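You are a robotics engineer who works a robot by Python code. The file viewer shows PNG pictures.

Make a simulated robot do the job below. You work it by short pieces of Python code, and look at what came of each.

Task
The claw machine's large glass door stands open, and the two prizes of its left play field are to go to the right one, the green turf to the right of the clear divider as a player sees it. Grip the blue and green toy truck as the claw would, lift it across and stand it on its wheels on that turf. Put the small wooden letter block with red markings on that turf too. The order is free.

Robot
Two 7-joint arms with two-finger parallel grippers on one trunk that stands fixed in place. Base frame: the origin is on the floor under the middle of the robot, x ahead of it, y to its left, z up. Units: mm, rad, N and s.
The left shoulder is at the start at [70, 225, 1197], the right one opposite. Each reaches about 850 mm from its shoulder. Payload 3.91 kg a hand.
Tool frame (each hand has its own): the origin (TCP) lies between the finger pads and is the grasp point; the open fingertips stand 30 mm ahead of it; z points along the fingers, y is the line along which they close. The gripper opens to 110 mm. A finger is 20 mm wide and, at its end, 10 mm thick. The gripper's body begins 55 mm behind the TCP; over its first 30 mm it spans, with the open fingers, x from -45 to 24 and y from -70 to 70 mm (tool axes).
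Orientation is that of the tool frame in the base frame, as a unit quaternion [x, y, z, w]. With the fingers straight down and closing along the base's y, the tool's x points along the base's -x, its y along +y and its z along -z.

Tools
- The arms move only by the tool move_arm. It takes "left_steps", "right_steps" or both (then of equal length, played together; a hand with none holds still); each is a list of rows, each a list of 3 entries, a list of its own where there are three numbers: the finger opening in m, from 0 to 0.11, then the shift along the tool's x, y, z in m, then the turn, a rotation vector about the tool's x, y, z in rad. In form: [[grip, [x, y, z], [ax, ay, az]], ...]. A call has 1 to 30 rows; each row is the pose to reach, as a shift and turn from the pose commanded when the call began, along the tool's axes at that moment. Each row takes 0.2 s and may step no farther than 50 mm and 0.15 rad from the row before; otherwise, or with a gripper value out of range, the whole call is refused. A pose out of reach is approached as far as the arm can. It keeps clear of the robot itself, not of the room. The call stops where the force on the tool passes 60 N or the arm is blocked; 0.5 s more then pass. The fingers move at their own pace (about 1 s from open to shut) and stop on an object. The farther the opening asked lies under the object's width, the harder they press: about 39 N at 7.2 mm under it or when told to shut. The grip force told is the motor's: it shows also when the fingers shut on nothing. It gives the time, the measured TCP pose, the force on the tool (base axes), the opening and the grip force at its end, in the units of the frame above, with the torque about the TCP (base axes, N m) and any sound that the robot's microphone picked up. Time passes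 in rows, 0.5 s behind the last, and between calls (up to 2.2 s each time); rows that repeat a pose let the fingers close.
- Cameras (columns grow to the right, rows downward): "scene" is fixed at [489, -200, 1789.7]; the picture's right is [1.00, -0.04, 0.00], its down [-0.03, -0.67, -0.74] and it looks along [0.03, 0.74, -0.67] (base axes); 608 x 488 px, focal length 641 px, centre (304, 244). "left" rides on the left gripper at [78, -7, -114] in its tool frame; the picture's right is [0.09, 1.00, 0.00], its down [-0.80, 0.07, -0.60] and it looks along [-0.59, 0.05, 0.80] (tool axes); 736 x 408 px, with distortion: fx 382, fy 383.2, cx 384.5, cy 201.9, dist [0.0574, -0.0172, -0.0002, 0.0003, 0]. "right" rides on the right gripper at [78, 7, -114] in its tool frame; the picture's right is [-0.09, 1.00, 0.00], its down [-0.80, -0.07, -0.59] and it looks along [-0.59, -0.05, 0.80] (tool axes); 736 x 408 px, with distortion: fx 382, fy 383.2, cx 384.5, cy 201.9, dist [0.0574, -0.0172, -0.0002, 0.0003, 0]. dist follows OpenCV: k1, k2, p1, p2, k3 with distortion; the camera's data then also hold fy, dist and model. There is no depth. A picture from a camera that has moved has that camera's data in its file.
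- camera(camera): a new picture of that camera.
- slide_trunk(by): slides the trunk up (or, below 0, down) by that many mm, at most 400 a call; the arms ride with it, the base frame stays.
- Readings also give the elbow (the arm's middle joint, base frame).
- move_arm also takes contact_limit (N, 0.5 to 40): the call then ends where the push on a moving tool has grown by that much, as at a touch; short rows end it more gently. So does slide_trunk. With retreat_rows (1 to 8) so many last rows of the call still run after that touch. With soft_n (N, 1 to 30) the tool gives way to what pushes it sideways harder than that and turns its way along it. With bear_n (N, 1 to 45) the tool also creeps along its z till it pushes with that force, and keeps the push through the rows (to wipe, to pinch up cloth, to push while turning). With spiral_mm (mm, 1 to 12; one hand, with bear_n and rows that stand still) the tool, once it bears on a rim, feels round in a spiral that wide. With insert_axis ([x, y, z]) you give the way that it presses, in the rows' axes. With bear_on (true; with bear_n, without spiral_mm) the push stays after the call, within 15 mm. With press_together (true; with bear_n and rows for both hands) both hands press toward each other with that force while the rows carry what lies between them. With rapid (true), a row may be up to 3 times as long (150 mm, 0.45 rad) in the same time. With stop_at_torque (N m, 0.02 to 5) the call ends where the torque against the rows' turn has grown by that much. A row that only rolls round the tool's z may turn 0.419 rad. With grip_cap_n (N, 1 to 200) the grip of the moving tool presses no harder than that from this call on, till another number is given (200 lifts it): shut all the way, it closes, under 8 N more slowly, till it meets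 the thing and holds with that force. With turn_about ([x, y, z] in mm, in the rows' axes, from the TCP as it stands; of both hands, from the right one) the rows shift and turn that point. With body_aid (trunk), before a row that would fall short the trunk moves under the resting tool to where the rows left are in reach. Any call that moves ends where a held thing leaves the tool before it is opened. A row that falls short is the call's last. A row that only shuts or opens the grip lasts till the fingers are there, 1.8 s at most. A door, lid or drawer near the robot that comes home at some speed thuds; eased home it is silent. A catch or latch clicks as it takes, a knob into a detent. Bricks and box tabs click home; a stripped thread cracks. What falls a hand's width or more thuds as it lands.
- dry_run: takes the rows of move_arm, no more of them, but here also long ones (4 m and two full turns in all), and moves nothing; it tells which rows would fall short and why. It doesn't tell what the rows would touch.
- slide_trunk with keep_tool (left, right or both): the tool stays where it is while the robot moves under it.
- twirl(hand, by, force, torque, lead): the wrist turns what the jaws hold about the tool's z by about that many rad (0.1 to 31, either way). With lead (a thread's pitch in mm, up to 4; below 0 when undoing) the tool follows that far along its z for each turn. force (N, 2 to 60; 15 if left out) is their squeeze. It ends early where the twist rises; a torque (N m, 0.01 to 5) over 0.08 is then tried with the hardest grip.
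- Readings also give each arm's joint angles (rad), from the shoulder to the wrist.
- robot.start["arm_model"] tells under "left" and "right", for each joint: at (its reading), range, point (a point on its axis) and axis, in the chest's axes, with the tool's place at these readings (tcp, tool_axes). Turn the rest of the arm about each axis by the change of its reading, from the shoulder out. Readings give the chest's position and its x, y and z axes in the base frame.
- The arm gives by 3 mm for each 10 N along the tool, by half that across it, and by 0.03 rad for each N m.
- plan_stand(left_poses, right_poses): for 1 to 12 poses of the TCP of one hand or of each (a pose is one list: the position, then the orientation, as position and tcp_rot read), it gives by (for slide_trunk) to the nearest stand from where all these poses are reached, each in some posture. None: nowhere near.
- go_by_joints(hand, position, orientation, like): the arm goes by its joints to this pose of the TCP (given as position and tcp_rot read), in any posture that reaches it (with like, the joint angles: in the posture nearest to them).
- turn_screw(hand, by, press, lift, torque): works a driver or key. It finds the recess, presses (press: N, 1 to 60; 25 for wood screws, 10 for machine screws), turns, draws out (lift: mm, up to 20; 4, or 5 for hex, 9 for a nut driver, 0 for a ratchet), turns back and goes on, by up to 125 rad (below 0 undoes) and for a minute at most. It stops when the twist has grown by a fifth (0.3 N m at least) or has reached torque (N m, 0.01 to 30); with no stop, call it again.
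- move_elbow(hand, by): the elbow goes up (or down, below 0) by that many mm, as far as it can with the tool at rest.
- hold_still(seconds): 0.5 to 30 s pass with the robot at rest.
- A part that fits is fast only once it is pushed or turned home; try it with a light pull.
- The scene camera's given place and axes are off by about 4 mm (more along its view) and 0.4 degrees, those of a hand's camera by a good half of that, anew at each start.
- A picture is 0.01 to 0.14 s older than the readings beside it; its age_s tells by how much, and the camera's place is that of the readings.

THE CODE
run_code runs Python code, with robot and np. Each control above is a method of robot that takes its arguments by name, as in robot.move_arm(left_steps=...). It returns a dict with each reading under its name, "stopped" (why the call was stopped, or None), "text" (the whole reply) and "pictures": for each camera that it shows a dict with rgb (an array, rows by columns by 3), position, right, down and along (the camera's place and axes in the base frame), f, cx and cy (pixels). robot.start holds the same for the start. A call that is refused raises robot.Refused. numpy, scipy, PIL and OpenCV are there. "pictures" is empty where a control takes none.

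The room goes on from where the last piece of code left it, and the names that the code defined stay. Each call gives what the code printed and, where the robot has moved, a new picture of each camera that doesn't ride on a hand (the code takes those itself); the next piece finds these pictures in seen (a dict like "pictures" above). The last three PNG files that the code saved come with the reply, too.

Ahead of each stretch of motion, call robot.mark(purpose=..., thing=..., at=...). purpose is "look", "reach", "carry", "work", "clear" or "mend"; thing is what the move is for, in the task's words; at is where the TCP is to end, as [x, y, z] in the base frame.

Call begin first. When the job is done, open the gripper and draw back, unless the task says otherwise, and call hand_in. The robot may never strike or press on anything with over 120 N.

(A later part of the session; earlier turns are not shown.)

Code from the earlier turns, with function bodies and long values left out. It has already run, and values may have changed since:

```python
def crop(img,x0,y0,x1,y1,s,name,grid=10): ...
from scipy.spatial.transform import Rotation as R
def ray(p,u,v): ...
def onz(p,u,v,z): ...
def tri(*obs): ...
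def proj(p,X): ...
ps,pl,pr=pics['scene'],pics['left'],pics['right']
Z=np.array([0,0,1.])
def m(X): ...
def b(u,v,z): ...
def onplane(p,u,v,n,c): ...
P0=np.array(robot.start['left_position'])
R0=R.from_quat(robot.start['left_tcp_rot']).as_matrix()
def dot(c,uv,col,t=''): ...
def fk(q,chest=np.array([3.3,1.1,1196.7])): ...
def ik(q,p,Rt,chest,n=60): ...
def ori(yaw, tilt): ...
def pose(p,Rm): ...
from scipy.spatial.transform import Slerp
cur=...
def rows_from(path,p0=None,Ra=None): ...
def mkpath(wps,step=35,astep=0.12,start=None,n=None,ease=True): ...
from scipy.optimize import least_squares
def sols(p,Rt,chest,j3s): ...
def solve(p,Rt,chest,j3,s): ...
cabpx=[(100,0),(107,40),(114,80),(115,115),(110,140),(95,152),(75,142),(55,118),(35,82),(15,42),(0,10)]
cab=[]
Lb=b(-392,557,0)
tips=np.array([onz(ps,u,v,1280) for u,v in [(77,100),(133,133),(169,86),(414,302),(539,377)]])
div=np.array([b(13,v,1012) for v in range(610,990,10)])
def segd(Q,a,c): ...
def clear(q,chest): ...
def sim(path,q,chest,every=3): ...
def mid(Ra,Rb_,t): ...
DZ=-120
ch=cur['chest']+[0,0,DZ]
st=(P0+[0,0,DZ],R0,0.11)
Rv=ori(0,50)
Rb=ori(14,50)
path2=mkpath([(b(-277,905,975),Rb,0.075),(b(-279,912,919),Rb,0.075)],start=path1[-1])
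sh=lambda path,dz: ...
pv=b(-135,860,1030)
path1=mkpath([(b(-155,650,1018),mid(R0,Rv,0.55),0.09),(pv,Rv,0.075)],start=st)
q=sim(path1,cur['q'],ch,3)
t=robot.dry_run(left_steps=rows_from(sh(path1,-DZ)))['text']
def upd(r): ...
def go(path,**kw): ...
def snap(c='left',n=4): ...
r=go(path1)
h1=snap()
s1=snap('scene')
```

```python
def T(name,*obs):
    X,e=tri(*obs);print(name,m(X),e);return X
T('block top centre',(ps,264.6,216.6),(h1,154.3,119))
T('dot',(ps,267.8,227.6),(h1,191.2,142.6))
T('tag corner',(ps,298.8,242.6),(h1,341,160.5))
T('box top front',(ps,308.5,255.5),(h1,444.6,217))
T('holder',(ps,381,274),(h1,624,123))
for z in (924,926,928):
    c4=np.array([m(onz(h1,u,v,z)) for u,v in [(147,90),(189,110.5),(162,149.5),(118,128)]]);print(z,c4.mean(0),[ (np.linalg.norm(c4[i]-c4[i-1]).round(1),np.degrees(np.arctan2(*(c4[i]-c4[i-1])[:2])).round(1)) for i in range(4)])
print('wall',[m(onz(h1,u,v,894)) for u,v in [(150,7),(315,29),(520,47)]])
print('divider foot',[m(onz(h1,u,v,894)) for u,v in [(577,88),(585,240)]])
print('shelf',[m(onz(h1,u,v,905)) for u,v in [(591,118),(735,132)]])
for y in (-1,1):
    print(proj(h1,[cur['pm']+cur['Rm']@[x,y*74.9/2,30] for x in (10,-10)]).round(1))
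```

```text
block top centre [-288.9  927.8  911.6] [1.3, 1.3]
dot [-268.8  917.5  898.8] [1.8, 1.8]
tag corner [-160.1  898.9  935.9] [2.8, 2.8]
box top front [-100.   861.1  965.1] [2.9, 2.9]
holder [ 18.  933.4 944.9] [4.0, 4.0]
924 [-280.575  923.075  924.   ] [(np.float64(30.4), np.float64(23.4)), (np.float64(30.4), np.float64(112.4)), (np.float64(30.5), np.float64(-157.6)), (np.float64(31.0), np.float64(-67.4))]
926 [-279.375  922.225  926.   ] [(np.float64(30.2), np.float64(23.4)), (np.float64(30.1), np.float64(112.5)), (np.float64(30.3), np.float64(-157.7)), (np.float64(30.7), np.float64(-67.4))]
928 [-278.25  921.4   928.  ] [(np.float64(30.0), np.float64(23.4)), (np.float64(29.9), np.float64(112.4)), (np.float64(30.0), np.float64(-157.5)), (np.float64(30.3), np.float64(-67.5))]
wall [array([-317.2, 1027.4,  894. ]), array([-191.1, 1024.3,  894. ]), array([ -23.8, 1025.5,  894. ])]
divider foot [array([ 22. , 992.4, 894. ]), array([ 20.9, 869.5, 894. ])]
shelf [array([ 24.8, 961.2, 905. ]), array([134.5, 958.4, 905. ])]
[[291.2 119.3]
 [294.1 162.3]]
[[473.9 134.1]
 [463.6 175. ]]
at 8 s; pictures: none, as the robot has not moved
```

```python
o,d1=ray(h1,336,162);o,d2=ray(h1,270,236);n=np.cross(d1,d2)
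print('tag upper left',m(onplane(ps,260.5,250,n,o@n)))
Rb=ori(17,50)
path2=mkpath([(b(-235,880,1008),ori(11,50),0.075),(b(-290,892,965),Rb,0.075)],step=30)
q=sim(path2,cur['q'],cur['chest'],2)
t=robot.dry_run(left_steps=rows_from(path2+[(b(-288,916,912),Rb,0.075)]))['text'];print(t)
assert t.startswith('every')
r=go(path2)
h2=snap();crop(h2['rgb'],0,0,736,408,2,'a.png',grid=50);s2=snap('scene')
```

```text
tag upper left [-209.6  836.4  926.2]
0 tcp [-145.  862. 1030.] j6 [-148.  716. 1152.] j5 [-132.  671. 1209.] el [  44.  450. 1172.] [ 1.89  0.14  1.48  1.36  1.04 -0.3   0.85] 0.0 [103, 90, 100, 73, 95]
2 tcp [-195.  872. 1021.] j6 [-210.  727. 1144.] j5 [-197.  685. 1204.] el [  -7.  475. 1174.] [ 1.92  0.33  1.48  1.23  1.11 -0.37  0.7 ] 0.0 [58, 69, 85, 46, 141]
4 tcp [-245.  882. 1004.] j6 [-275.  740. 1126.] j5 [-266.  701. 1189.] el [ -70.  494. 1166.] [ 1.93  0.55  1.49  1.04  1.17 -0.42  0.58] 0.0 [46, 59, 70, 46, 154]
6 tcp [-283.  890.  972.] j6 [-324.  751. 1095.] j5 [-317.  714. 1160.] el [-127.  501. 1147.] [ 1.91  0.75  1.54  0.83  1.17 -0.45  0.53] 0.0 [48, 59, 79, 65, 167]
7 tcp [-290.  892.  965.] j6 [-333.  753. 1087.] j5 [-326.  716. 1152.] el [-138.  501. 1142.] [ 1.9   0.79  1.55  0.78  1.17 -0.45  0.52] 0.0 [49, 61, 83, 71, 172]
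every row is in reach
stopped None | tcp [-289.6  890.7  966.6] cmd [-290.  892.  965.] rot err [0.25 0.18 0.13] F [0.0, -1.0, 0.5] M [0.01, 0.03, -0.02] w 74.9 0.1 q [ 1.911  0.766  1.536  0.826  1.185 -0.471  0.501] el [-131.   499.3 1143.9] chest [   3.3    2.5 1077.7]
["left joints allow a turn about the tool's z of: [6.283, -3.665]"]
at 10 s; pictures: scene, a.png
```

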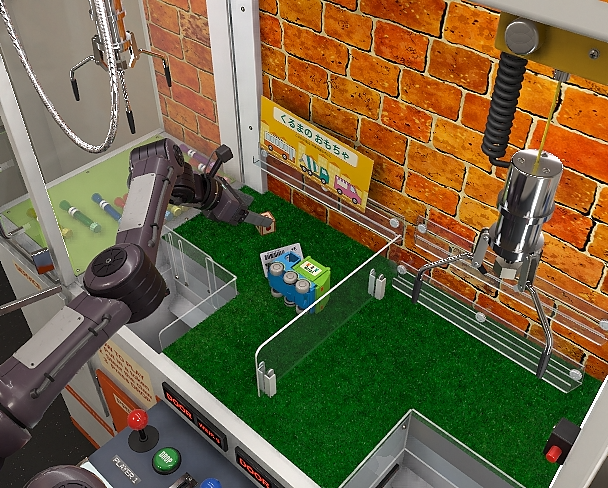

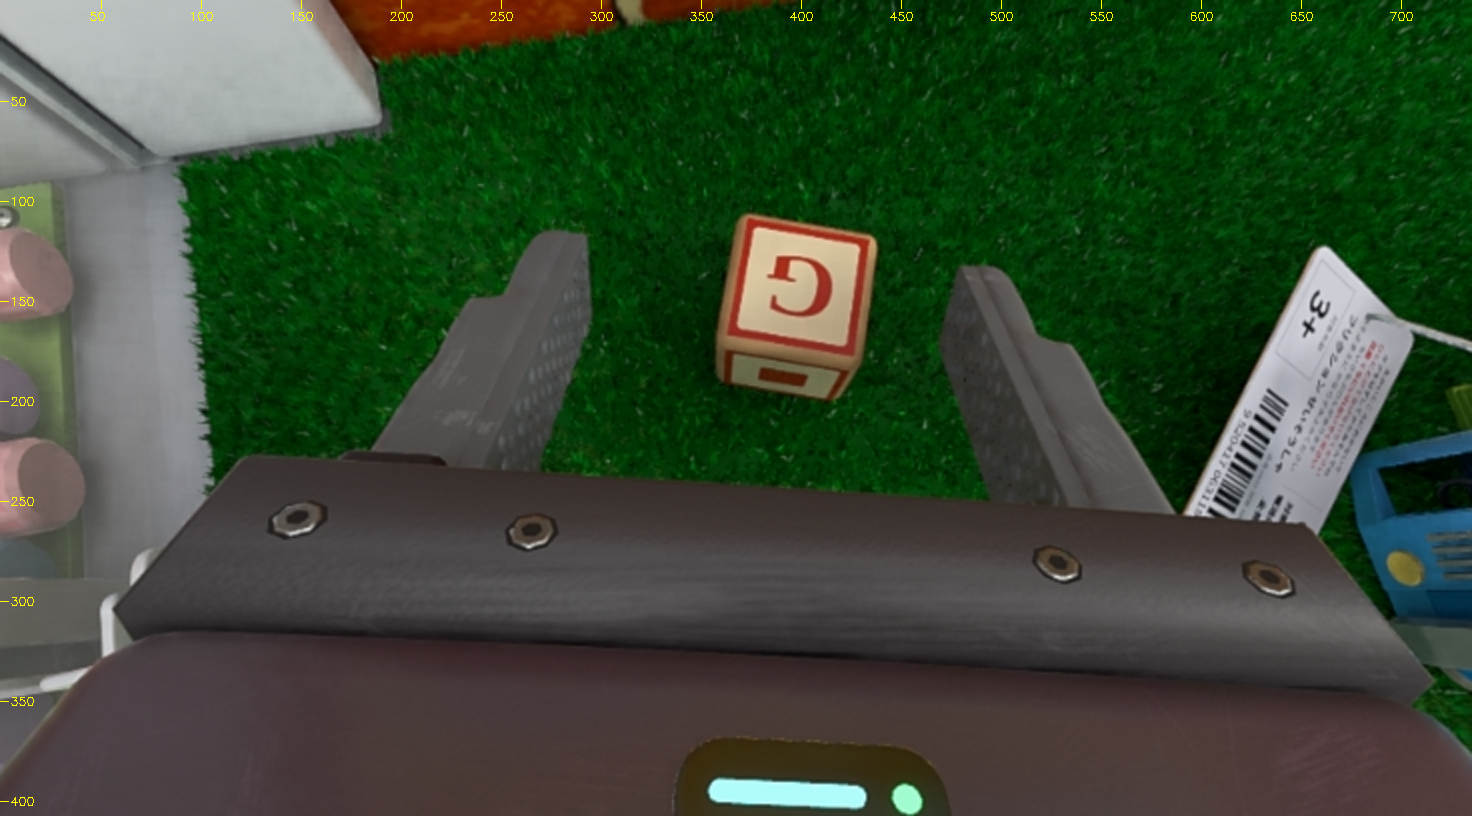

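```python
crop(h2['rgb'],340,95,460,210,8,'a.png');crop((255*(h2['rgb']/255.)**0.7).astype(np.uint8),570,100,736,360,5,'b.png')
crop((255*(s2['rgb']/255.)**0.7).astype(np.uint8),190,140,310,260,8,'c.png')
```

```text
at 10 s; pictures: a.png, b.png, c.png
```

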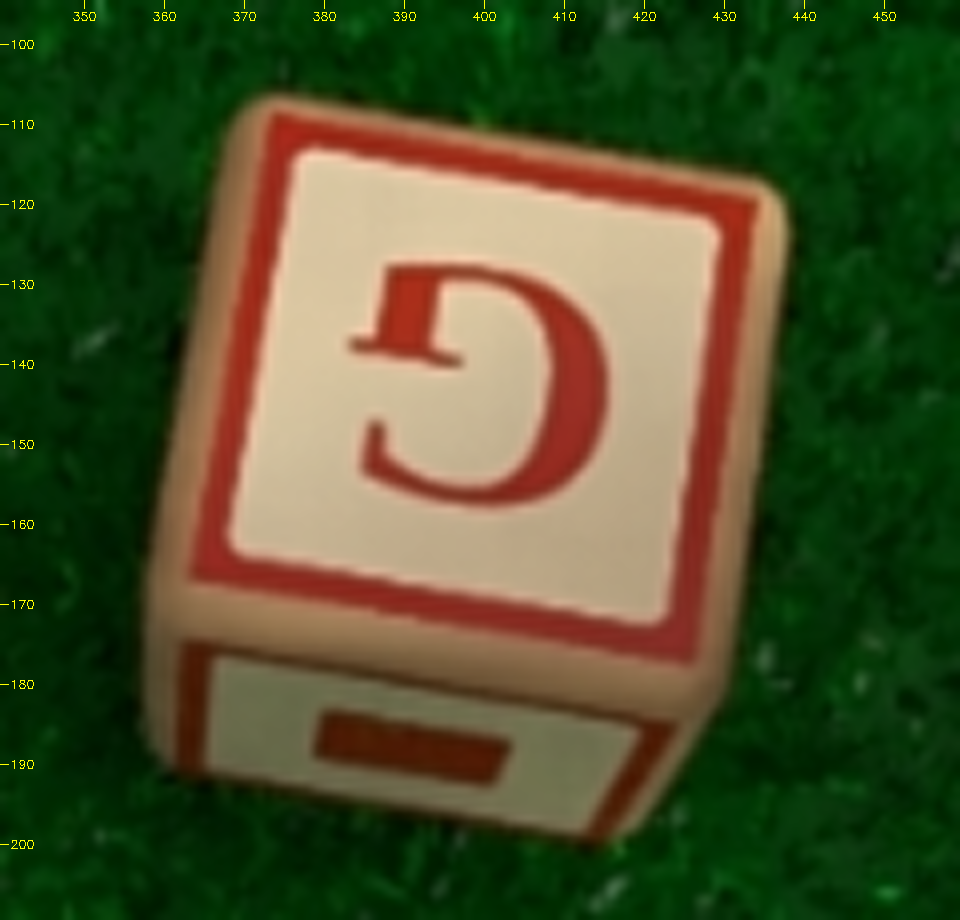

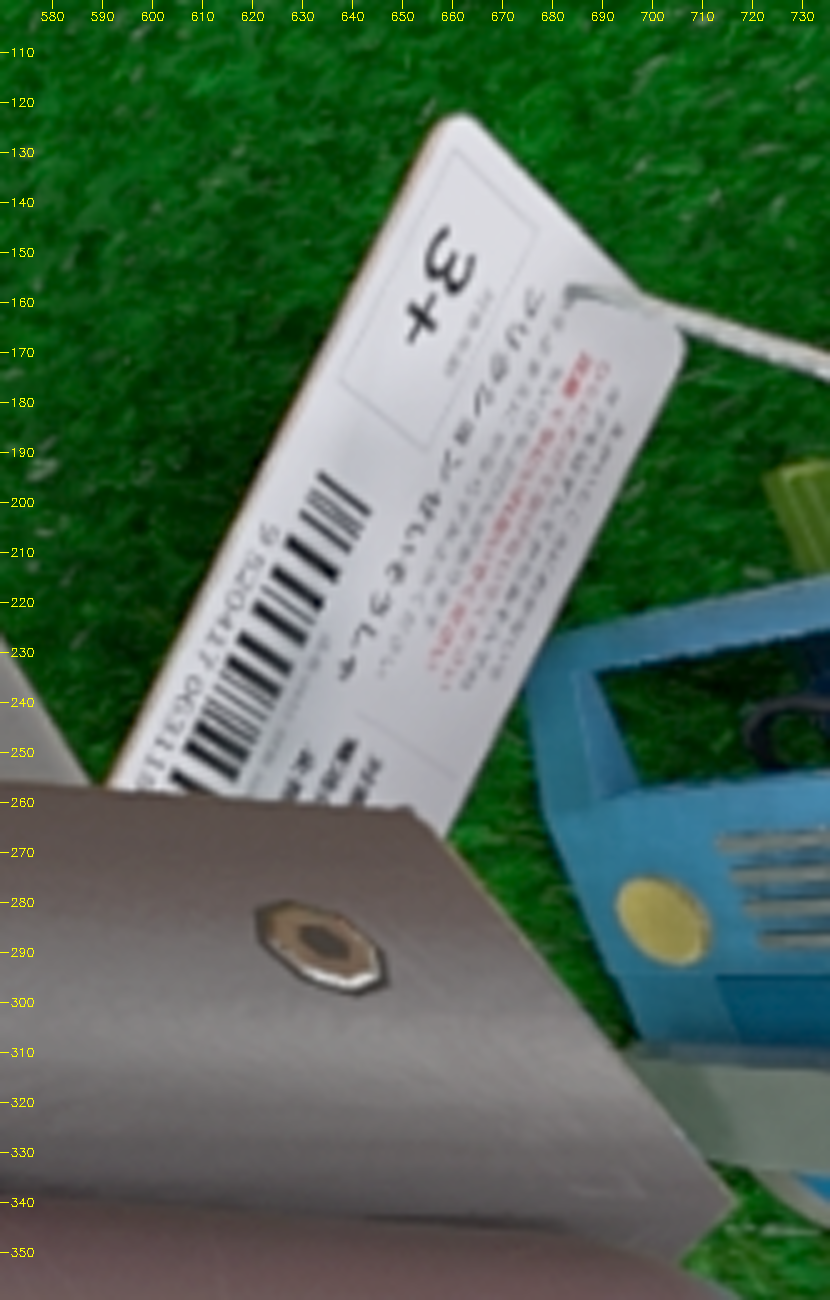

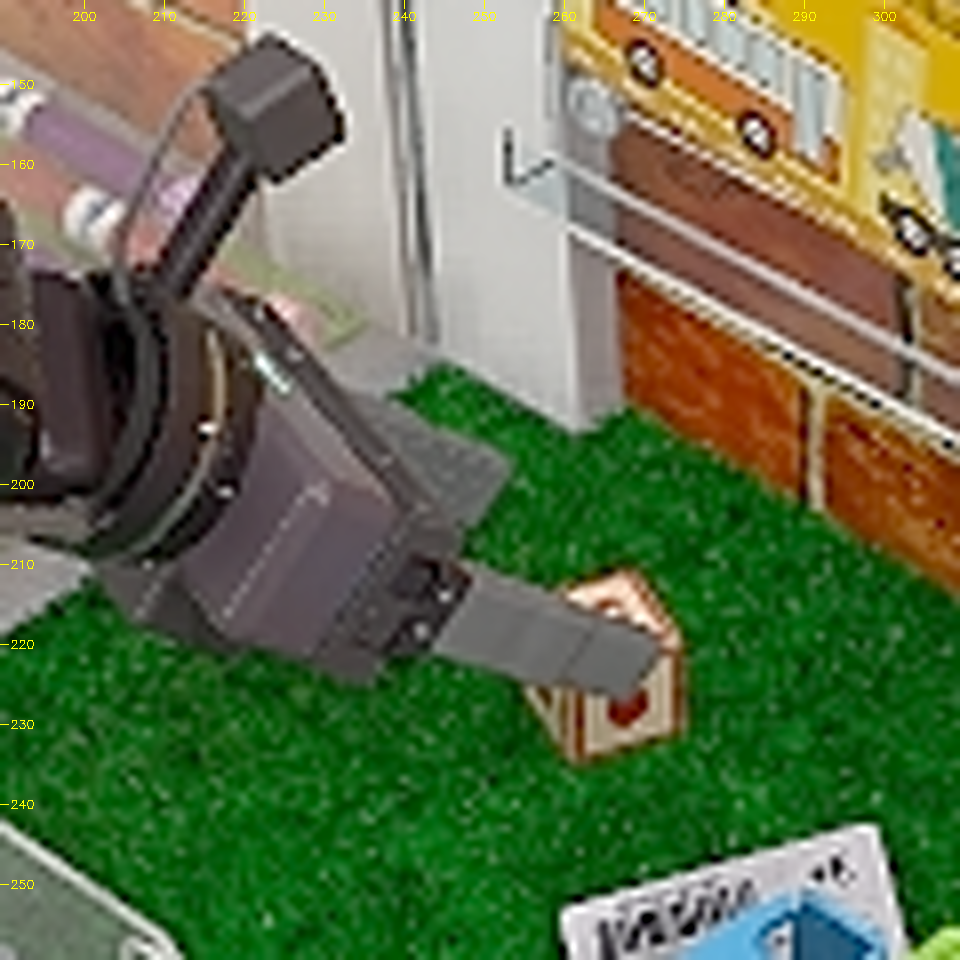

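```python
views={'S':ps,'L0':pl,'h1':h1,'h2':h2}
F={
'b1':[('h1',147,90),('h2',373.5,108.4)],'b2':[('h1',189,110.5),('h2',434.5,119.3)],'b3':[('h1',162,149.5),('h2',426.4,177.6)],'b4':[('h1',118,128),('h2',362.8,166.7)],
'dot':[('S',267.8,227.6),('h1',191.2,142.6)],
'rect':[('S',257.6,225),('h2',391,188)],
'tagcorner':[('S',298.6,242.6),('h1',341,160.5),('h2',661.5,122.3)],
'plus':[('h1',333.7,189),('h2',654,164),('S',291.9,248.7)],
'hole':[('h1',367.3,194),('h2',684,157.7)],
'tagc2':[('h1',394.5,209.5),('h2',706.7,168.5)],
'bar':[('h1',311.3,206.7),('h2',634.3,194.3)],
'boxtop':[('S',308.5,255.5),('h1',444.6,217)],
'mortar':[('S',291.3,203),('h2',314,12),('h1',141,6)][:2],
'post':[('S',261.5,193.5),('h2',192,64),('h1',64,24)],
'screw1':[('S',176.5,276.5),('L0',629,120.5)],'screw2':[('S',186,284),('L0',602.5,136)],'guard':[('S',163.7,225),('L0',728,175)],'slot':[('S',179,239.5),('L0',663,196)],'ball':[('S',139.5,415),('L0',306,90.5)],
'tcbr':[('S',239,293),('L0',498,252)],'tcbl':[('S',161,238),('L0',717,138.5)]}
for k,o in F.items():
    oo=[(views[a],u,v) for a,u,v in o if a!='S']
    if len(oo)>1: T(k,*oo)
def corr(p,d):
    p=dict(p);C=np.stack([p['right'],p['down'],p['along']],1)
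    p['position']=np.array(p['position'])+C@d[:3];C=C@R.from_rotvec(d[3:]).as_matrix()
    p['right'],p['down'],p['along']=C.T;return p
p2m,R2m=cur['pm'].copy(),cur['Rm'].copy()
known=[('S',p2m+R2m@[0,37.45+8,30],270,223.7,1.5),('S',P0+R0@[0,55,30],72.3,259,1.5),('S',P0+R0@[0,-63,30],54.3,317,1.5),
 ('h2',p2m+R2m@[10,-37.45,30],293,117,2.5),('h2',p2m+R2m@[10,37.45,30],479,133,2.5),('h2',p2m+R2m@[-10,-37.45,30],296,159,2.5),('h2',p2m+R2m@[-10,37.45,30],469,172,2.5)]
def BA():
    global cs,chd,XX
    keys=list(F);X0=np.array([tri(*[(views[a],u,v) for a,u,v in F[k]])[0] for k in keys])
    def res(x):
        vs={k:corr(p,x[:6] if k=='S' else x[6:12]) for k,p in views.items()};X=x[12:].reshape(-1,3);r=[]
        for i,k in enumerate(keys):
            for a,u,v in F[k]: r+=list((proj(vs[a],X[i])[0]-[u,v])/(0.5 if a=='S' else 1.0))
        for a,P,u,v,s in known: r+=list((proj(vs[a],P)[0]-[u,v])/s)
        r+=list(x[:12]/[3,3,6,.006,.006,.006,1.7,1.7,3,.0035,.0035,.0035]);return np.array(r)
    s=least_squares(res,np.r_[np.zeros(12),X0.ravel()],loss='soft_l1',x_scale='jac')
    cs,chd=s.x[:6],s.x[6:12];XX=dict(zip(keys,s.x[12:].reshape(-1,3)))
    print(cs.round(4),chd.round(4),'rms',np.sqrt(np.mean(s.fun**2)).round(2),np.abs(s.fun).max().round(1))
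    for k in keys: print(k,m(XX[k]))
BA()
```

```text
b1 [-282.3  937.7  934.3] [0.0, 0.0]
b2 [-255.5  926.4  934.4] [0.1, 0.1]
b3 [-266.6  899.5  934.3] [0.1, 0.1]
b4 [-293.7  910.8  934.6] [0.1, 0.1]
tagcorner [-158.   898.5  944. ] [0.0, 0.0]
plus [-161.6  882.4  935.5] [0.3, 0.3]
hole [-140.6  882.8  929.3] [0.0, 0.0]
tagc2 [-121.8  876.2  919.4] [0.1, 0.1]
bar [-174.4  870.9  933.2] [0.1, 0.1]
post [-370.8 1002.4  897.5] [0.1, 0.1]
[ 9.52100e-01 -1.19230e+00 -1.02487e+01  1.60000e-03  2.80000e-03
  4.30000e-03] [ 5.2760e-01 -6.9100e-02  2.1927e+00 -2.9000e-03  2.0000e-04 -6.0000e-04] rms 0.46 3.0
b1 [-281.7  937.6  931.9]
b2 [-254.7  926.3  932. ]
b3 [-265.9  899.5  932. ]
b4 [-293.1  910.7  932.2]
dot [-258.7  912.2  913.4]
rect [-280.3  902.7  914.3]
tagcorner [-157.3  898.5  941.6]
plus [-160.9  882.2  933.3]
hole [-139.8  882.7  927.1]
tagc2 [-121.1  876.2  917.2]
bar [-173.6  870.8  931. ]
boxtop [-98.6 862.7 967.5]
mortar [-296.5 1024.6  893.7]
post [-370.3 1002.5  894.6]
screw1 [-382.2  747.2  806.6]
screw2 [-350.8  747.7  805. ]
guard [-400.   751.2  941.2]
slot [-351.3  749.8  931.4]
ball [-128.4  465.3  852.7]
tcbr [-179.2  750.9  895.1]
tcbl [-419.7  751.   894.7]
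at 10 s; pictures: none, as the robot has not moved
```

```python
Rb=ori(22,50);pgb=b(-277.5,911,930)
path=mkpath([(pgb,Rb,0.07)],step=14)
t=robot.dry_run(left_steps=rows_from(path))['text'];print(t);assert t.startswith('every')
r=go(path)
assert not r['stopped'] and np.linalg.norm(r['left_contact_force'])<5
r=go([(pgb,Rb,0.0)],grip_cap_n=18)
h3=snap();crop(h3['rgb'],0,0,736,408,2,'a.png',grid=50)
pg_m,Rg_m=cur['pm'].copy(),cur['Rm'].copy()
```

```text
every row is in reach
stopped None | tcp [-277.6  909.8  931.1] cmd [-277.5  911.   930. ] rot err [ 0.09 -0.04 -0.25] F [0.4, -1.2, 0.7] M [0.01, 0.03, -0.03] w 71.1 0.1 q [ 1.826  0.883  1.637  0.595  1.133 -0.463  0.538] el [-164.9  501.9 1117.7] chest [   3.1    2.8 1077.7]
["left joints allow a turn about the tool's z of: [6.283, -4.014]"]
stopped None | tcp [-276.8  909.8  931. ] cmd [-277.5  911.   930. ] rot err [-0.02  0.13  0.2 ] F [-0.4, 0.2, 0.3] M [-0.02, -0.02, -0.03] w 33.5 14.8 q [ 1.826  0.885  1.635  0.595  1.136 -0.469  0.527] el [-162.7  501.  1121.2] chest [   3.     2.9 1077.7]
["left joints allow a turn about the tool's z of: [6.283, -4.014]"]
at 15 s; pictures: scene, a.png
```

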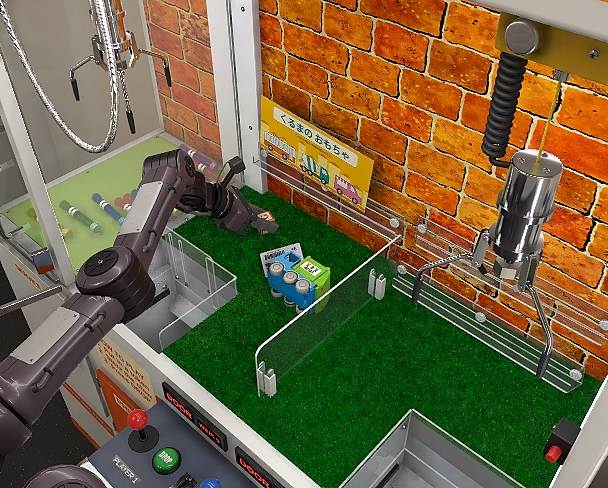

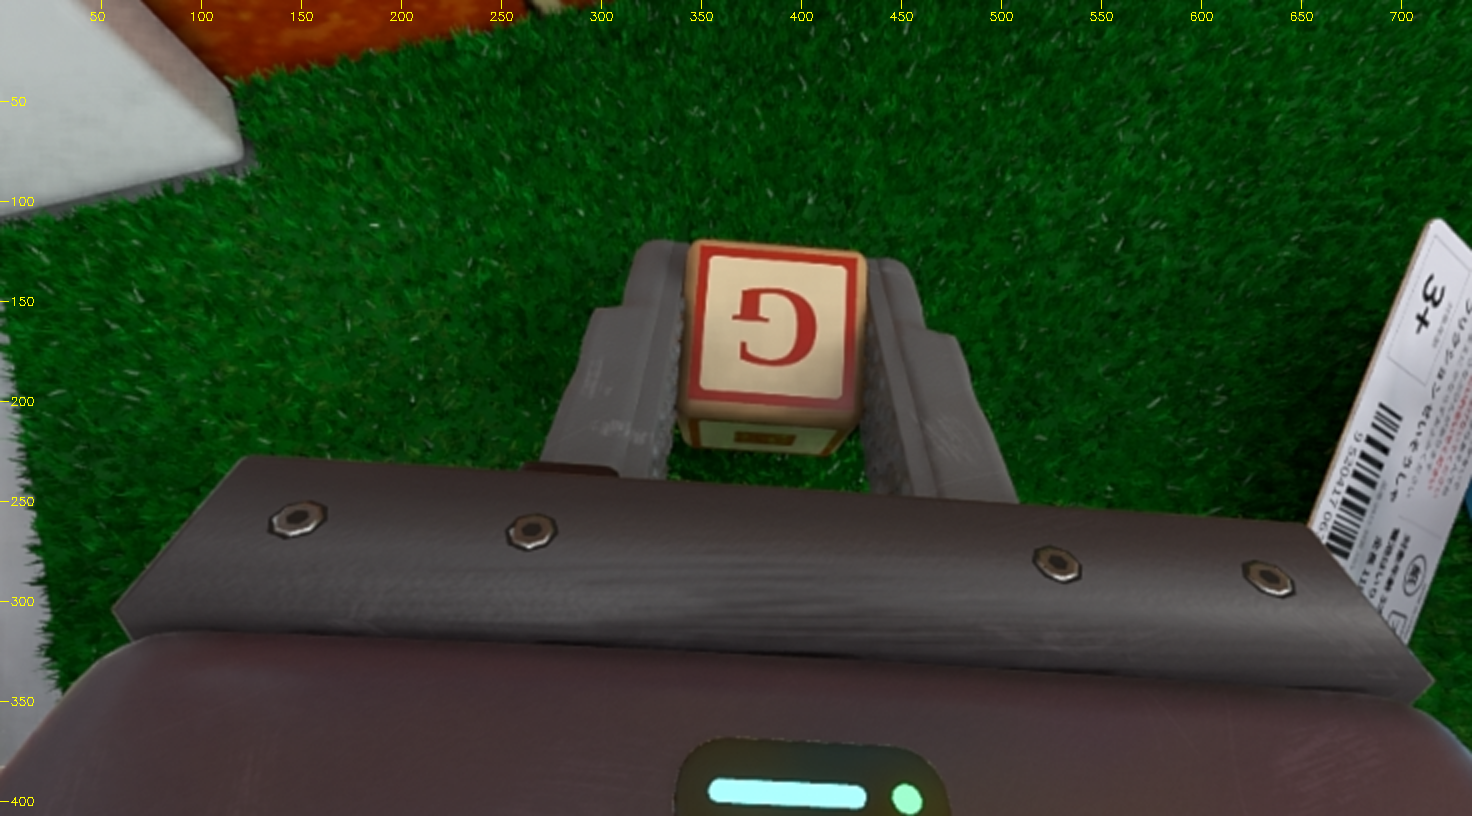

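```python
div=np.array([b(19,v,1018) for v in range(610,995,10)])
Rp=ori(32,50);ppb=b(272,862,931)
wps=[(b(-268,904,975),ori(21,50),0),(b(-150,875,1043),ori(19,50),0),(b(15,850,1082),ori(23,50),0),(b(175,850,1062),ori(29,50),0),(b(266,860,985),Rp,0),(ppb+[0,0,7],Rp,0)]
path=mkpath(wps,step=34)
print(len(path));q=sim(path,cur['q'],cur['chest'],2)
t=robot.dry_run(left_steps=rows_from(path+[(ppb-[0,0,5],Rp,0)]))['text'];print(t)
print(proj(corr(ps,cs),b(276,870,898)))
```

```text
23
0 tcp [-276.  910.  942.] j6 [-330.  775. 1064.] j5 [-327.  737. 1129.] el [-164.  502. 1123.] [ 1.83  0.88  1.63  0.58  1.13 -0.45  0.55] 0.0 [66, 79, 101, 93, 182]
2 tcp [-259.  900.  989.] j6 [-310.  763. 1111.] j5 [-307.  726. 1176.] el [-134.  500. 1153.] [ 1.94  0.76  1.53  0.73  1.21 -0.44  0.53] 0.0 [45, 53, 71, 50, 176]
4 tcp [-203.  886. 1023.] j6 [-252.  749. 1145.] j5 [-249.  710. 1210.] el [ -70.  491. 1175.] [ 1.96  0.54  1.48  0.97  1.25 -0.43  0.53] 0.0 [47, 56, 65, 35, 160]
6 tcp [-140.  873. 1047.] j6 [-188.  736. 1169.] j5 [-184.  696. 1232.] el [ -12.  472. 1186.] [ 1.96  0.33  1.46  1.13  1.26 -0.41  0.58] 0.0 [62, 65, 78, 35, 119]
8 tcp [ -78.  862. 1067.] j6 [-130.  726. 1189.] j5 [-128.  684. 1251.] el [  27.  451. 1193.] [ 1.96  0.18  1.44  1.2   1.27 -0.38  0.63] 0.0 [95, 81, 88, 59, 89]
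10 tcp [ -15.  853. 1080.] j6 [ -70.  718. 1202.] j5 [ -70.  674. 1262.] el [  60.  428. 1194.] [ 1.96  0.05  1.45  1.23  1.25 -0.35  0.71] 0.0 [142, 117, 106, 106, 82]
12 tcp [  49.  848. 1081.] j6 [ -11.  715. 1203.] j5 [ -13.  668. 1262.] el [  84.  410. 1188.] [ 1.94 -0.05  1.47  1.21  1.2  -0.33  0.8 ] 0.0 [195, 164, 146, 160, 78]
14 tcp [ 116.  848. 1074.] j6 [  50.  718. 1196.] j5 [  46.  668. 1252.] el [ 101.  398. 1180.] [ 1.91 -0.12  1.5   1.13  1.14 -0.3   0.91] 0.0 [253, 219, 195, 143, 78]
16 tcp [ 177.  850. 1062.] j6 [ 106.  723. 1184.] j5 [  97.  672. 1238.] el [ 107.  394. 1171.] [ 1.88 -0.14  1.55  1.01  1.06 -0.26  1.02] 0.0 [306, 271, 245, 96, 94]
18 tcp [ 236.  856. 1027.] j6 [ 162.  730. 1149.] j5 [ 148.  678. 1201.] el [ 110.  400. 1151.] [ 1.81 -0.14  1.6   0.85  0.95 -0.21  1.14] 0.0 [364, 332, 299, 71, 124]
20 tcp [268. 861. 975.] j6 [ 191.  737. 1097.] j5 [ 174.  685. 1148.] el [ 110.  408. 1124.] [ 1.73 -0.12  1.65  0.75  0.84 -0.19  1.2 ] 0.0 [397, 361, 326, 99, 125]
22 tcp [272. 862. 938.] j6 [ 195.  739. 1060.] j5 [ 179.  686. 1111.] el [ 113.  408. 1106.] [ 1.67 -0.12  1.67  0.75  0.77 -0.21  1.21] 0.0 [408, 374, 341, 130, 110]
every row is in reach
[[477.16187515 385.53247167]]
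at 15 s; pictures: scene
```

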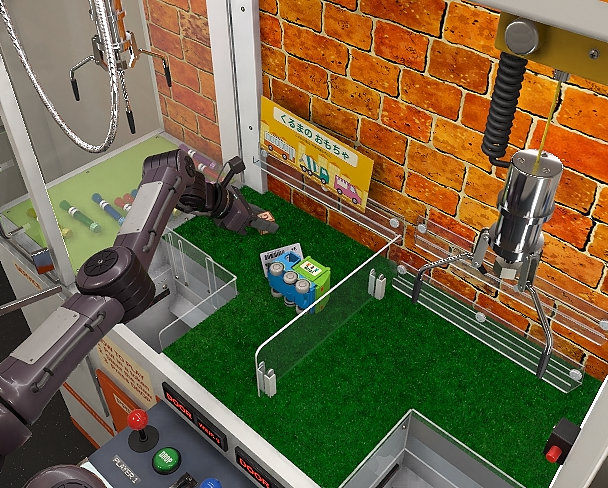

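```python
wps[1]=(b(-150,878,1033),ori(19,50),0)
path=mkpath(wps,step=34)
assert robot.dry_run(left_steps=rows_from(path))['text'].startswith('every')
robot.mark(purpose='carry',thing='wooden letter block',at=[float(x) for x in ppb])
r=go(path)
if not r['stopped']:
    r=go([(ppb+[0,0,dz],Rp,0) for dz in (4.5,2.5,1,-0.5,-2,-3.5)],contact_limit=3)
h4=snap();crop(h4['rgb'],0,0,736,408,2,'a.png',grid=50)
```

```text
stopped stopped in row 7 (left hand): the held thing left the tool; the commanded pose is now the measured one | tcp [-164.2  879.8 1028.9] cmd [272. 862. 938.] rot err [ 9.85  0.14 -8.17] F [-0.8, -0.7, 0.0] M [0.0, 0.02, -0.01] w 17.7 0.0 q [ 1.97   0.396  1.48   1.11   1.246 -0.414  0.531] el [ -30.9  478.5 1181.3] chest [   2.9    2.1 1076.5]
["left joints allow a turn about the tool's z of: [6.283, -3.491]", 'stopped in row 7 (left hand): the held thing left the tool; the commanded pose is now the measured one']
at 17 s; pictures: scene, a.png
```

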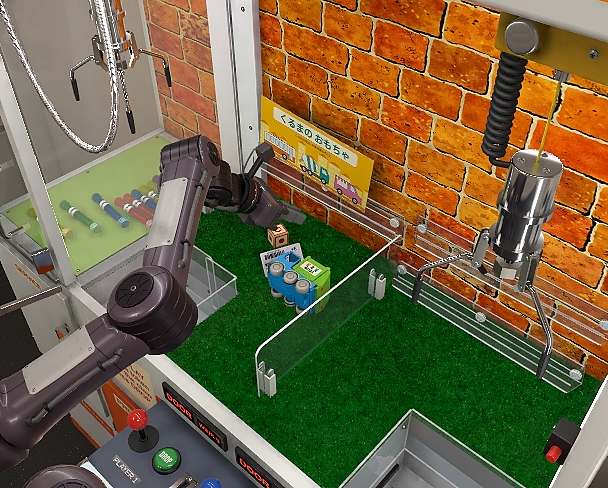

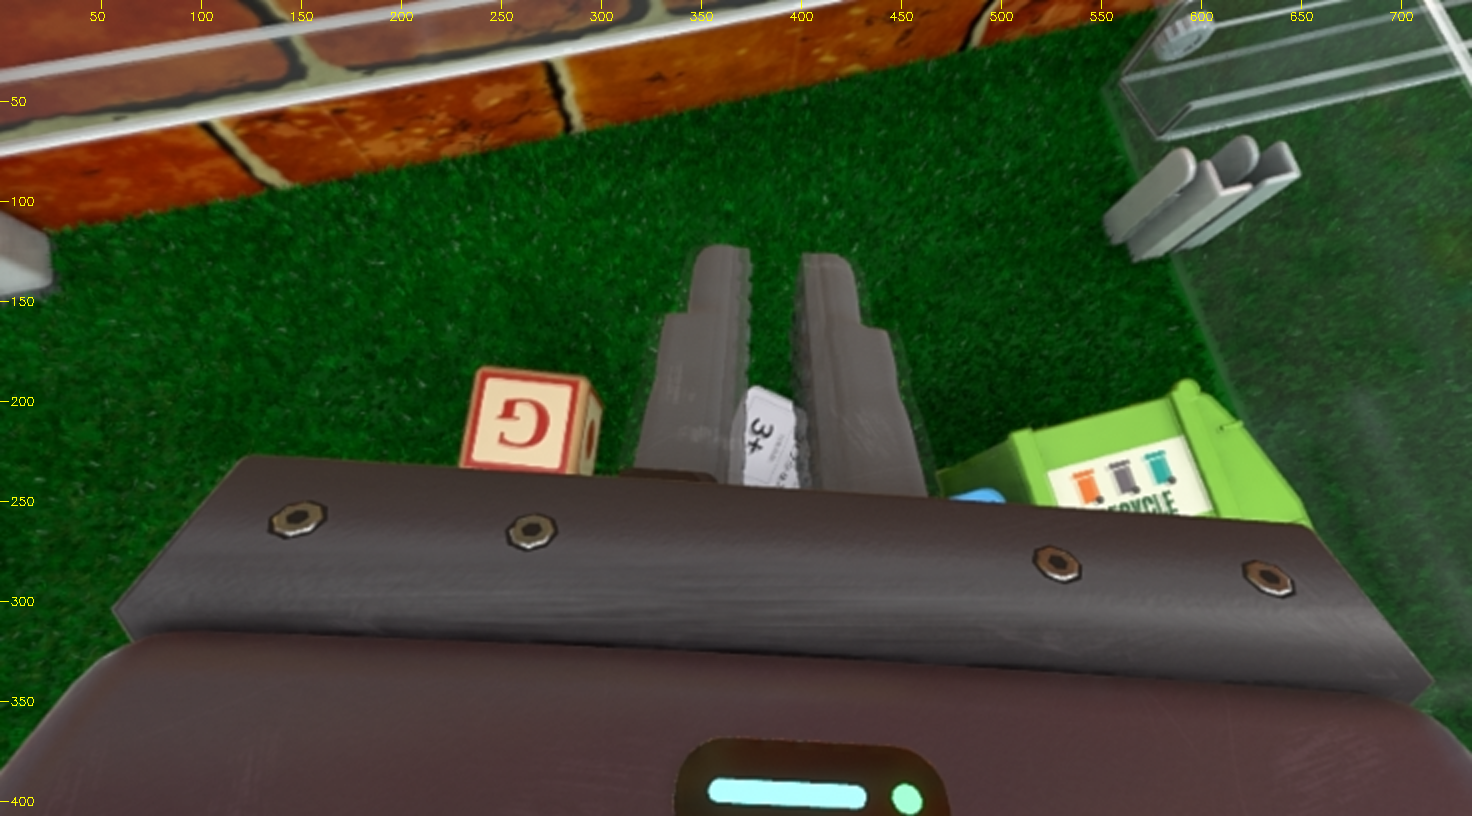

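```python
print([p[2] for p in path]);print(r['text'])
h4=snap();s4=snap('scene')
rr=robot.camera(camera='left');print(rr['text'])
crop(h4['rgb'],210,110,470,260,5,'a.png');crop(s4['rgb'],240,200,350,330,8,'b.png');crop(h4['rgb'],450,170,670,280,6,'c.png')
```

```text
[0.0, 0.0, 0.0, 0.0, 0.0, 0.0, 0.0, 0.0, 0.0, 0.0, 0.0, 0.0, 0.0, 0.0, 0.0, 0.0, 0.0, 0.0, 0.0, 0.0, 0.0, 0.0, 0.0]
time: 16.3
left_position: [506.0, 738.2, 1028.9]
left_tcp_rot: [0.883, 0.202, 0.413, -0.095]
left_contact_force: [-0.8, -0.7, 0.0]
left_moment: [0.0, 0.02, -0.01]
left_width: 17.7
left_grip_force: 0.0
left_joint angles: [1.97, 0.396, 1.48, 1.11, 1.246, -0.414, 0.531]
left_elbow: [316.5, 360.2, 1181.3]
right_position: [374.1, 9.7, 1093.2]
right_tcp_rot: [-0.001, 1.0, -0.001, 0.0]
right_contact_force: [0.4, 0.1, -0.8]
right_moment: [0.01, -0.02, 0.02]
right_width: 110.0
right_grip_force: 0.1
right_joint angles: [2.58, 0.183, -1.798, 1.677, -1.463, 0.976, 3.0]
right_elbow: [233.1, -262.7, 1326.9]
left joints allow a turn about the tool's z of: [6.283, -3.491]
trunk travel left (down, up): [-571.0, 369.0]
chest position: [2.9, 2.1, 1076.5]
chest axes: [[1.0, 0.0002, -0.0034], [-0.0002, 1.0, -0.0029], [0.0034, 0.0029, 1.0]]
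stopped in row 7 (left hand): the held thing left the tool; the commanded pose is now the measured one
taken
at 17 s; pictures: a.png, b.png, c.png
```

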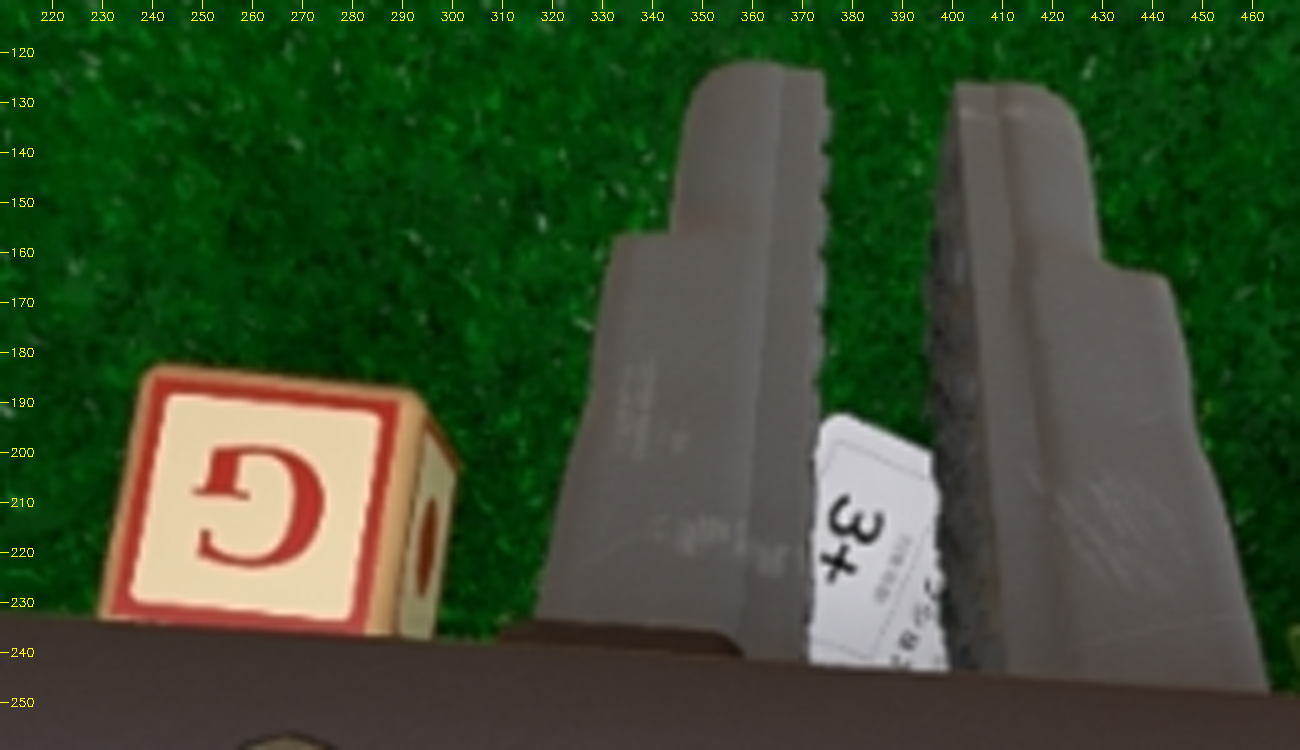

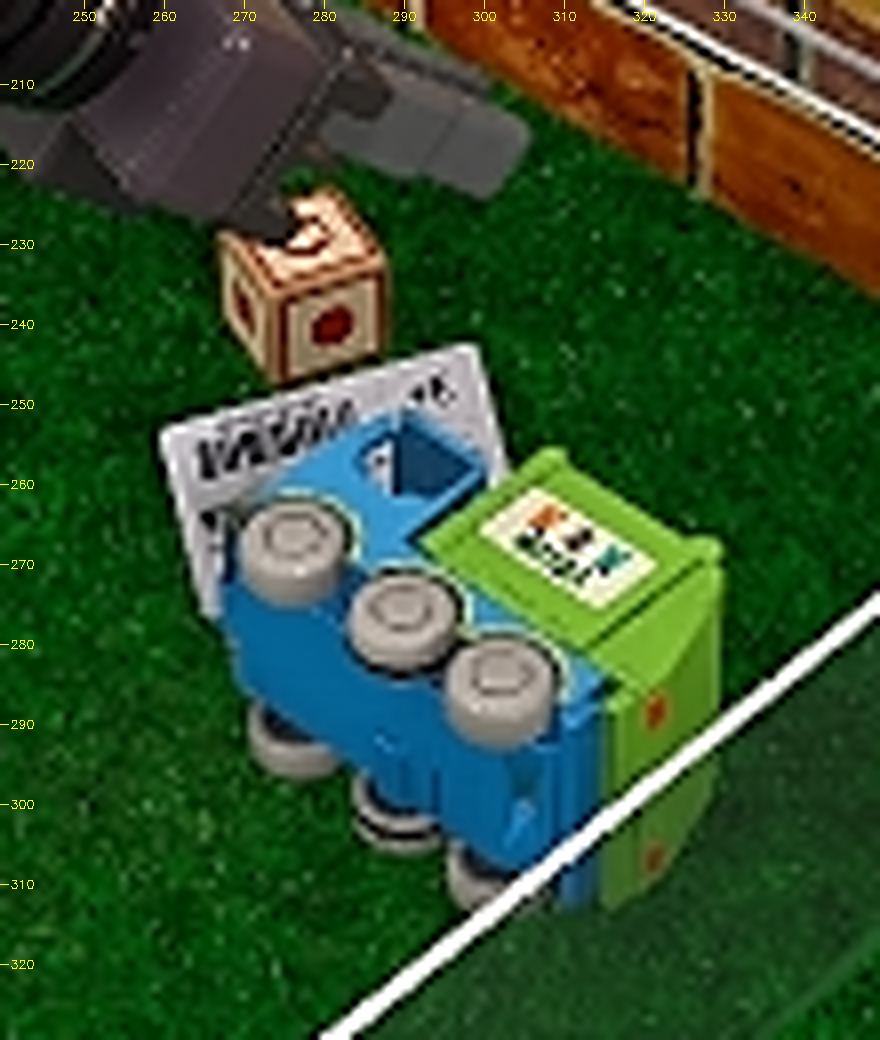

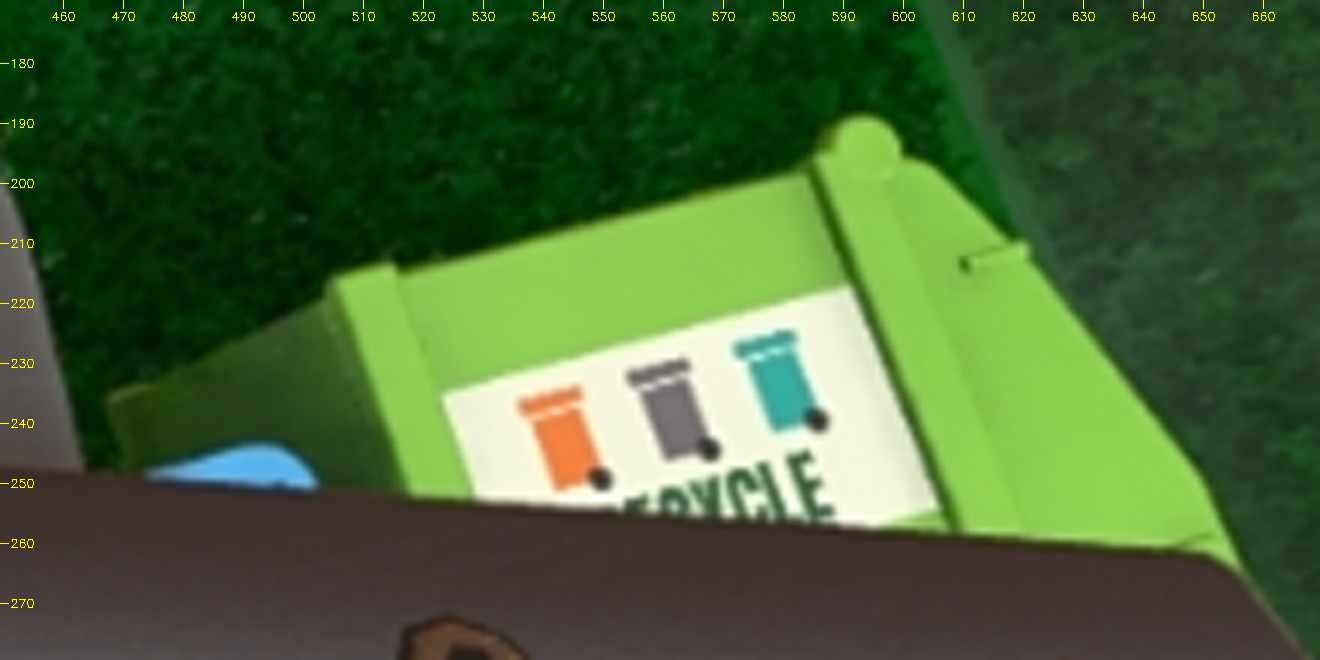

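```python
H=lambda p:corr(p,chd)
c4=np.array([m(onz(H(h4),u,v,932)) for u,v in [(239.8,184.3),(289.8,189.2),(283,236),(230,232)]]);print(c4)
e=c4[1]-c4[0];print(np.linalg.norm(e),np.degrees(np.arctan2(-e[1],e[0])),np.degrees(np.arctan2(*(c4[1]-c4[2])[:2])))
e/=np.linalg.norm(e);fw=np.array([-e[1],e[0],0]);cb=(c4[0]+c4[1])/2-14.6*fw;print('centre',cb)
views['h4']=h4
F['boxtop']=[('S',308.5,255.5),('h1',444.6,217),('h4',505.3,216)]
F['ribtop']=[('h1',455.2,217.6),('h4',514.7,213)]
F['label1']=[('h1',455.3,240.7),('h4',522.7,235),('S',306.6,260.3)]
F['label2']=[('h4',591.3,216.6),('S',321.5,269.8)]
F['hinge']=[('h4',593.8,193.8),('S',327.8,267.8)]
F['tagcorner'].append(('h4',377,192));F['plus'].append(('h4',377.5,222.5))
F['dot2']=[('S',281,240.3),('h4',295,219)]
BA()
SC=corr(ps,cs)
for k,(u,v) in {'tail top':(603.5,196.5),'tail knee':(649.7,249.5),'tail low':(656,263),'box front top':(505.3,216),'box front low':(518,252)}.items(): print(k,m(onz(H(h4),u,v,968)))
print('box front top, bottom side',[m(onz(H(h4),467,235.5,z)) for z in (896,900,904)])
```

```text
[[-234.8  925.8  932. ]
 [-206.9  915.4  932. ]
 [-216.9  888.5  932. ]
 [-245.6  898.8  932. ]]
29.775325355065387 20.443435735034285 20.39247696223098
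centre [-225.94952446  906.91954495  932.        ]
[ 8.81500e-01 -1.31840e+00 -1.02464e+01  1.70000e-03  2.70000e-03
  3.50000e-03] [ 2.9620e-01 -9.6000e-03  2.0708e+00 -2.8000e-03 -1.0000e-04  1.0000e-04] rms 0.45 3.3
b1 [-281.9  937.6  932. ]
b2 [-255.   926.3  932.1]
b3 [-266.2  899.4  932.1]
b4 [-293.4  910.7  932.3]
dot [-259.1  912.2  913.4]
rect [-280.6  902.6  914.4]
tagcorner [-157.5  898.3  941.6]
plus [-161.2  882.   933.4]
hole [-140.1  882.6  927.2]
tagc2 [-121.4  876.1  917.3]
bar [-173.9  870.7  931. ]
boxtop [-98.9 862.2 968. ]
mortar [-296.8 1024.4  894. ]
post [-370.5 1002.5  894.8]
screw1 [-381.7  746.6  807.3]
screw2 [-350.4  747.1  805.7]
guard [-399.4  750.4  941.9]
slot [-350.9  749.2  932. ]
ball [-128.1  465.2  853. ]
tcbr [-178.9  750.4  895.6]
tcbl [-419.1  750.3  895.5]
ribtop [-93.6 862.3 968.5]
label1 [-93.1 850.3 967.3]
label2 [-54.9 849.6 968.2]
hinge [-49.2 860.7 969. ]
dot2 [-210.2  900.8  914.2]
tail top [-44.  858.1 968. ]
tail knee [-32.  825.8 968. ]
tail low [-31.9 818.6 968. ]
box front top [-98.9 861.8 968. ]
box front low [-99.  842.5 968. ]
box front top, bottom side [array([-98.9, 862. , 896. ]), array([-100.1,  861.7,  900. ]), array([-101.4,  861.5,  904. ])]
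at 17 s; pictures: none, as the robot has not moved
```

```python
Rb=ori(20.4,50);pgb=b(-228.3,902.5,930)
cur['g']=0.06
path=mkpath([(b(-224,896,985),Rb,0.06),(pgb,Rb,0.06)],step=14)
print(len(path));t=robot.dry_run(left_steps=rows_from(path))['text'];print(t);assert t.startswith('every')
robot.mark(purpose='mend',thing='wooden letter block',at=[float(x) for x in pgb])
r=go(path,grip_cap_n=200)
h5=snap(n=1);crop(h5['rgb'],0,0,736,408,2,'a.png',grid=50)
assert not r['stopped'] and np.linalg.norm(r['left_contact_force'])<5
r=go([(pgb,Rb,0.0)])
h6=snap(n=1);crop(h6['rgb'],0,0,736,408,2,'b.png',grid=50)
```

```text
12
every row is in reach
stopped None | tcp [-228.7  902.   930.2] cmd [-228.3  902.5  930. ] rot err [-0.06 -0.    0.12] F [0.1, 0.2, -0.2] M [0.02, 0.01, -0.02] w 60.2 0.1 q [ 1.826  0.658  1.651  0.888  1.124 -0.485  0.49 ] el [ -94.5  501.8 1131.9] chest [   3.     1.9 1076.5]
["left joints allow a turn about the tool's z of: [6.283, -3.84]"]
stopped None | tcp [-229.   901.6  930.7] cmd [-228.3  902.5  930. ] rot err [-0.24 -0.15  0.03] F [0.0, 0.6, 0.5] M [0.03, -0.01, 0.02] w 33.3 38.9 q [ 1.827  0.66   1.648  0.887  1.129 -0.482  0.49 ] el [ -95.3  505.  1131.3] chest [   3.     1.9 1076.5]
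["left joints allow a turn about the tool's z of: [6.283, -3.84]"]
at 21 s; pictures: scene, a.png, b.png
```

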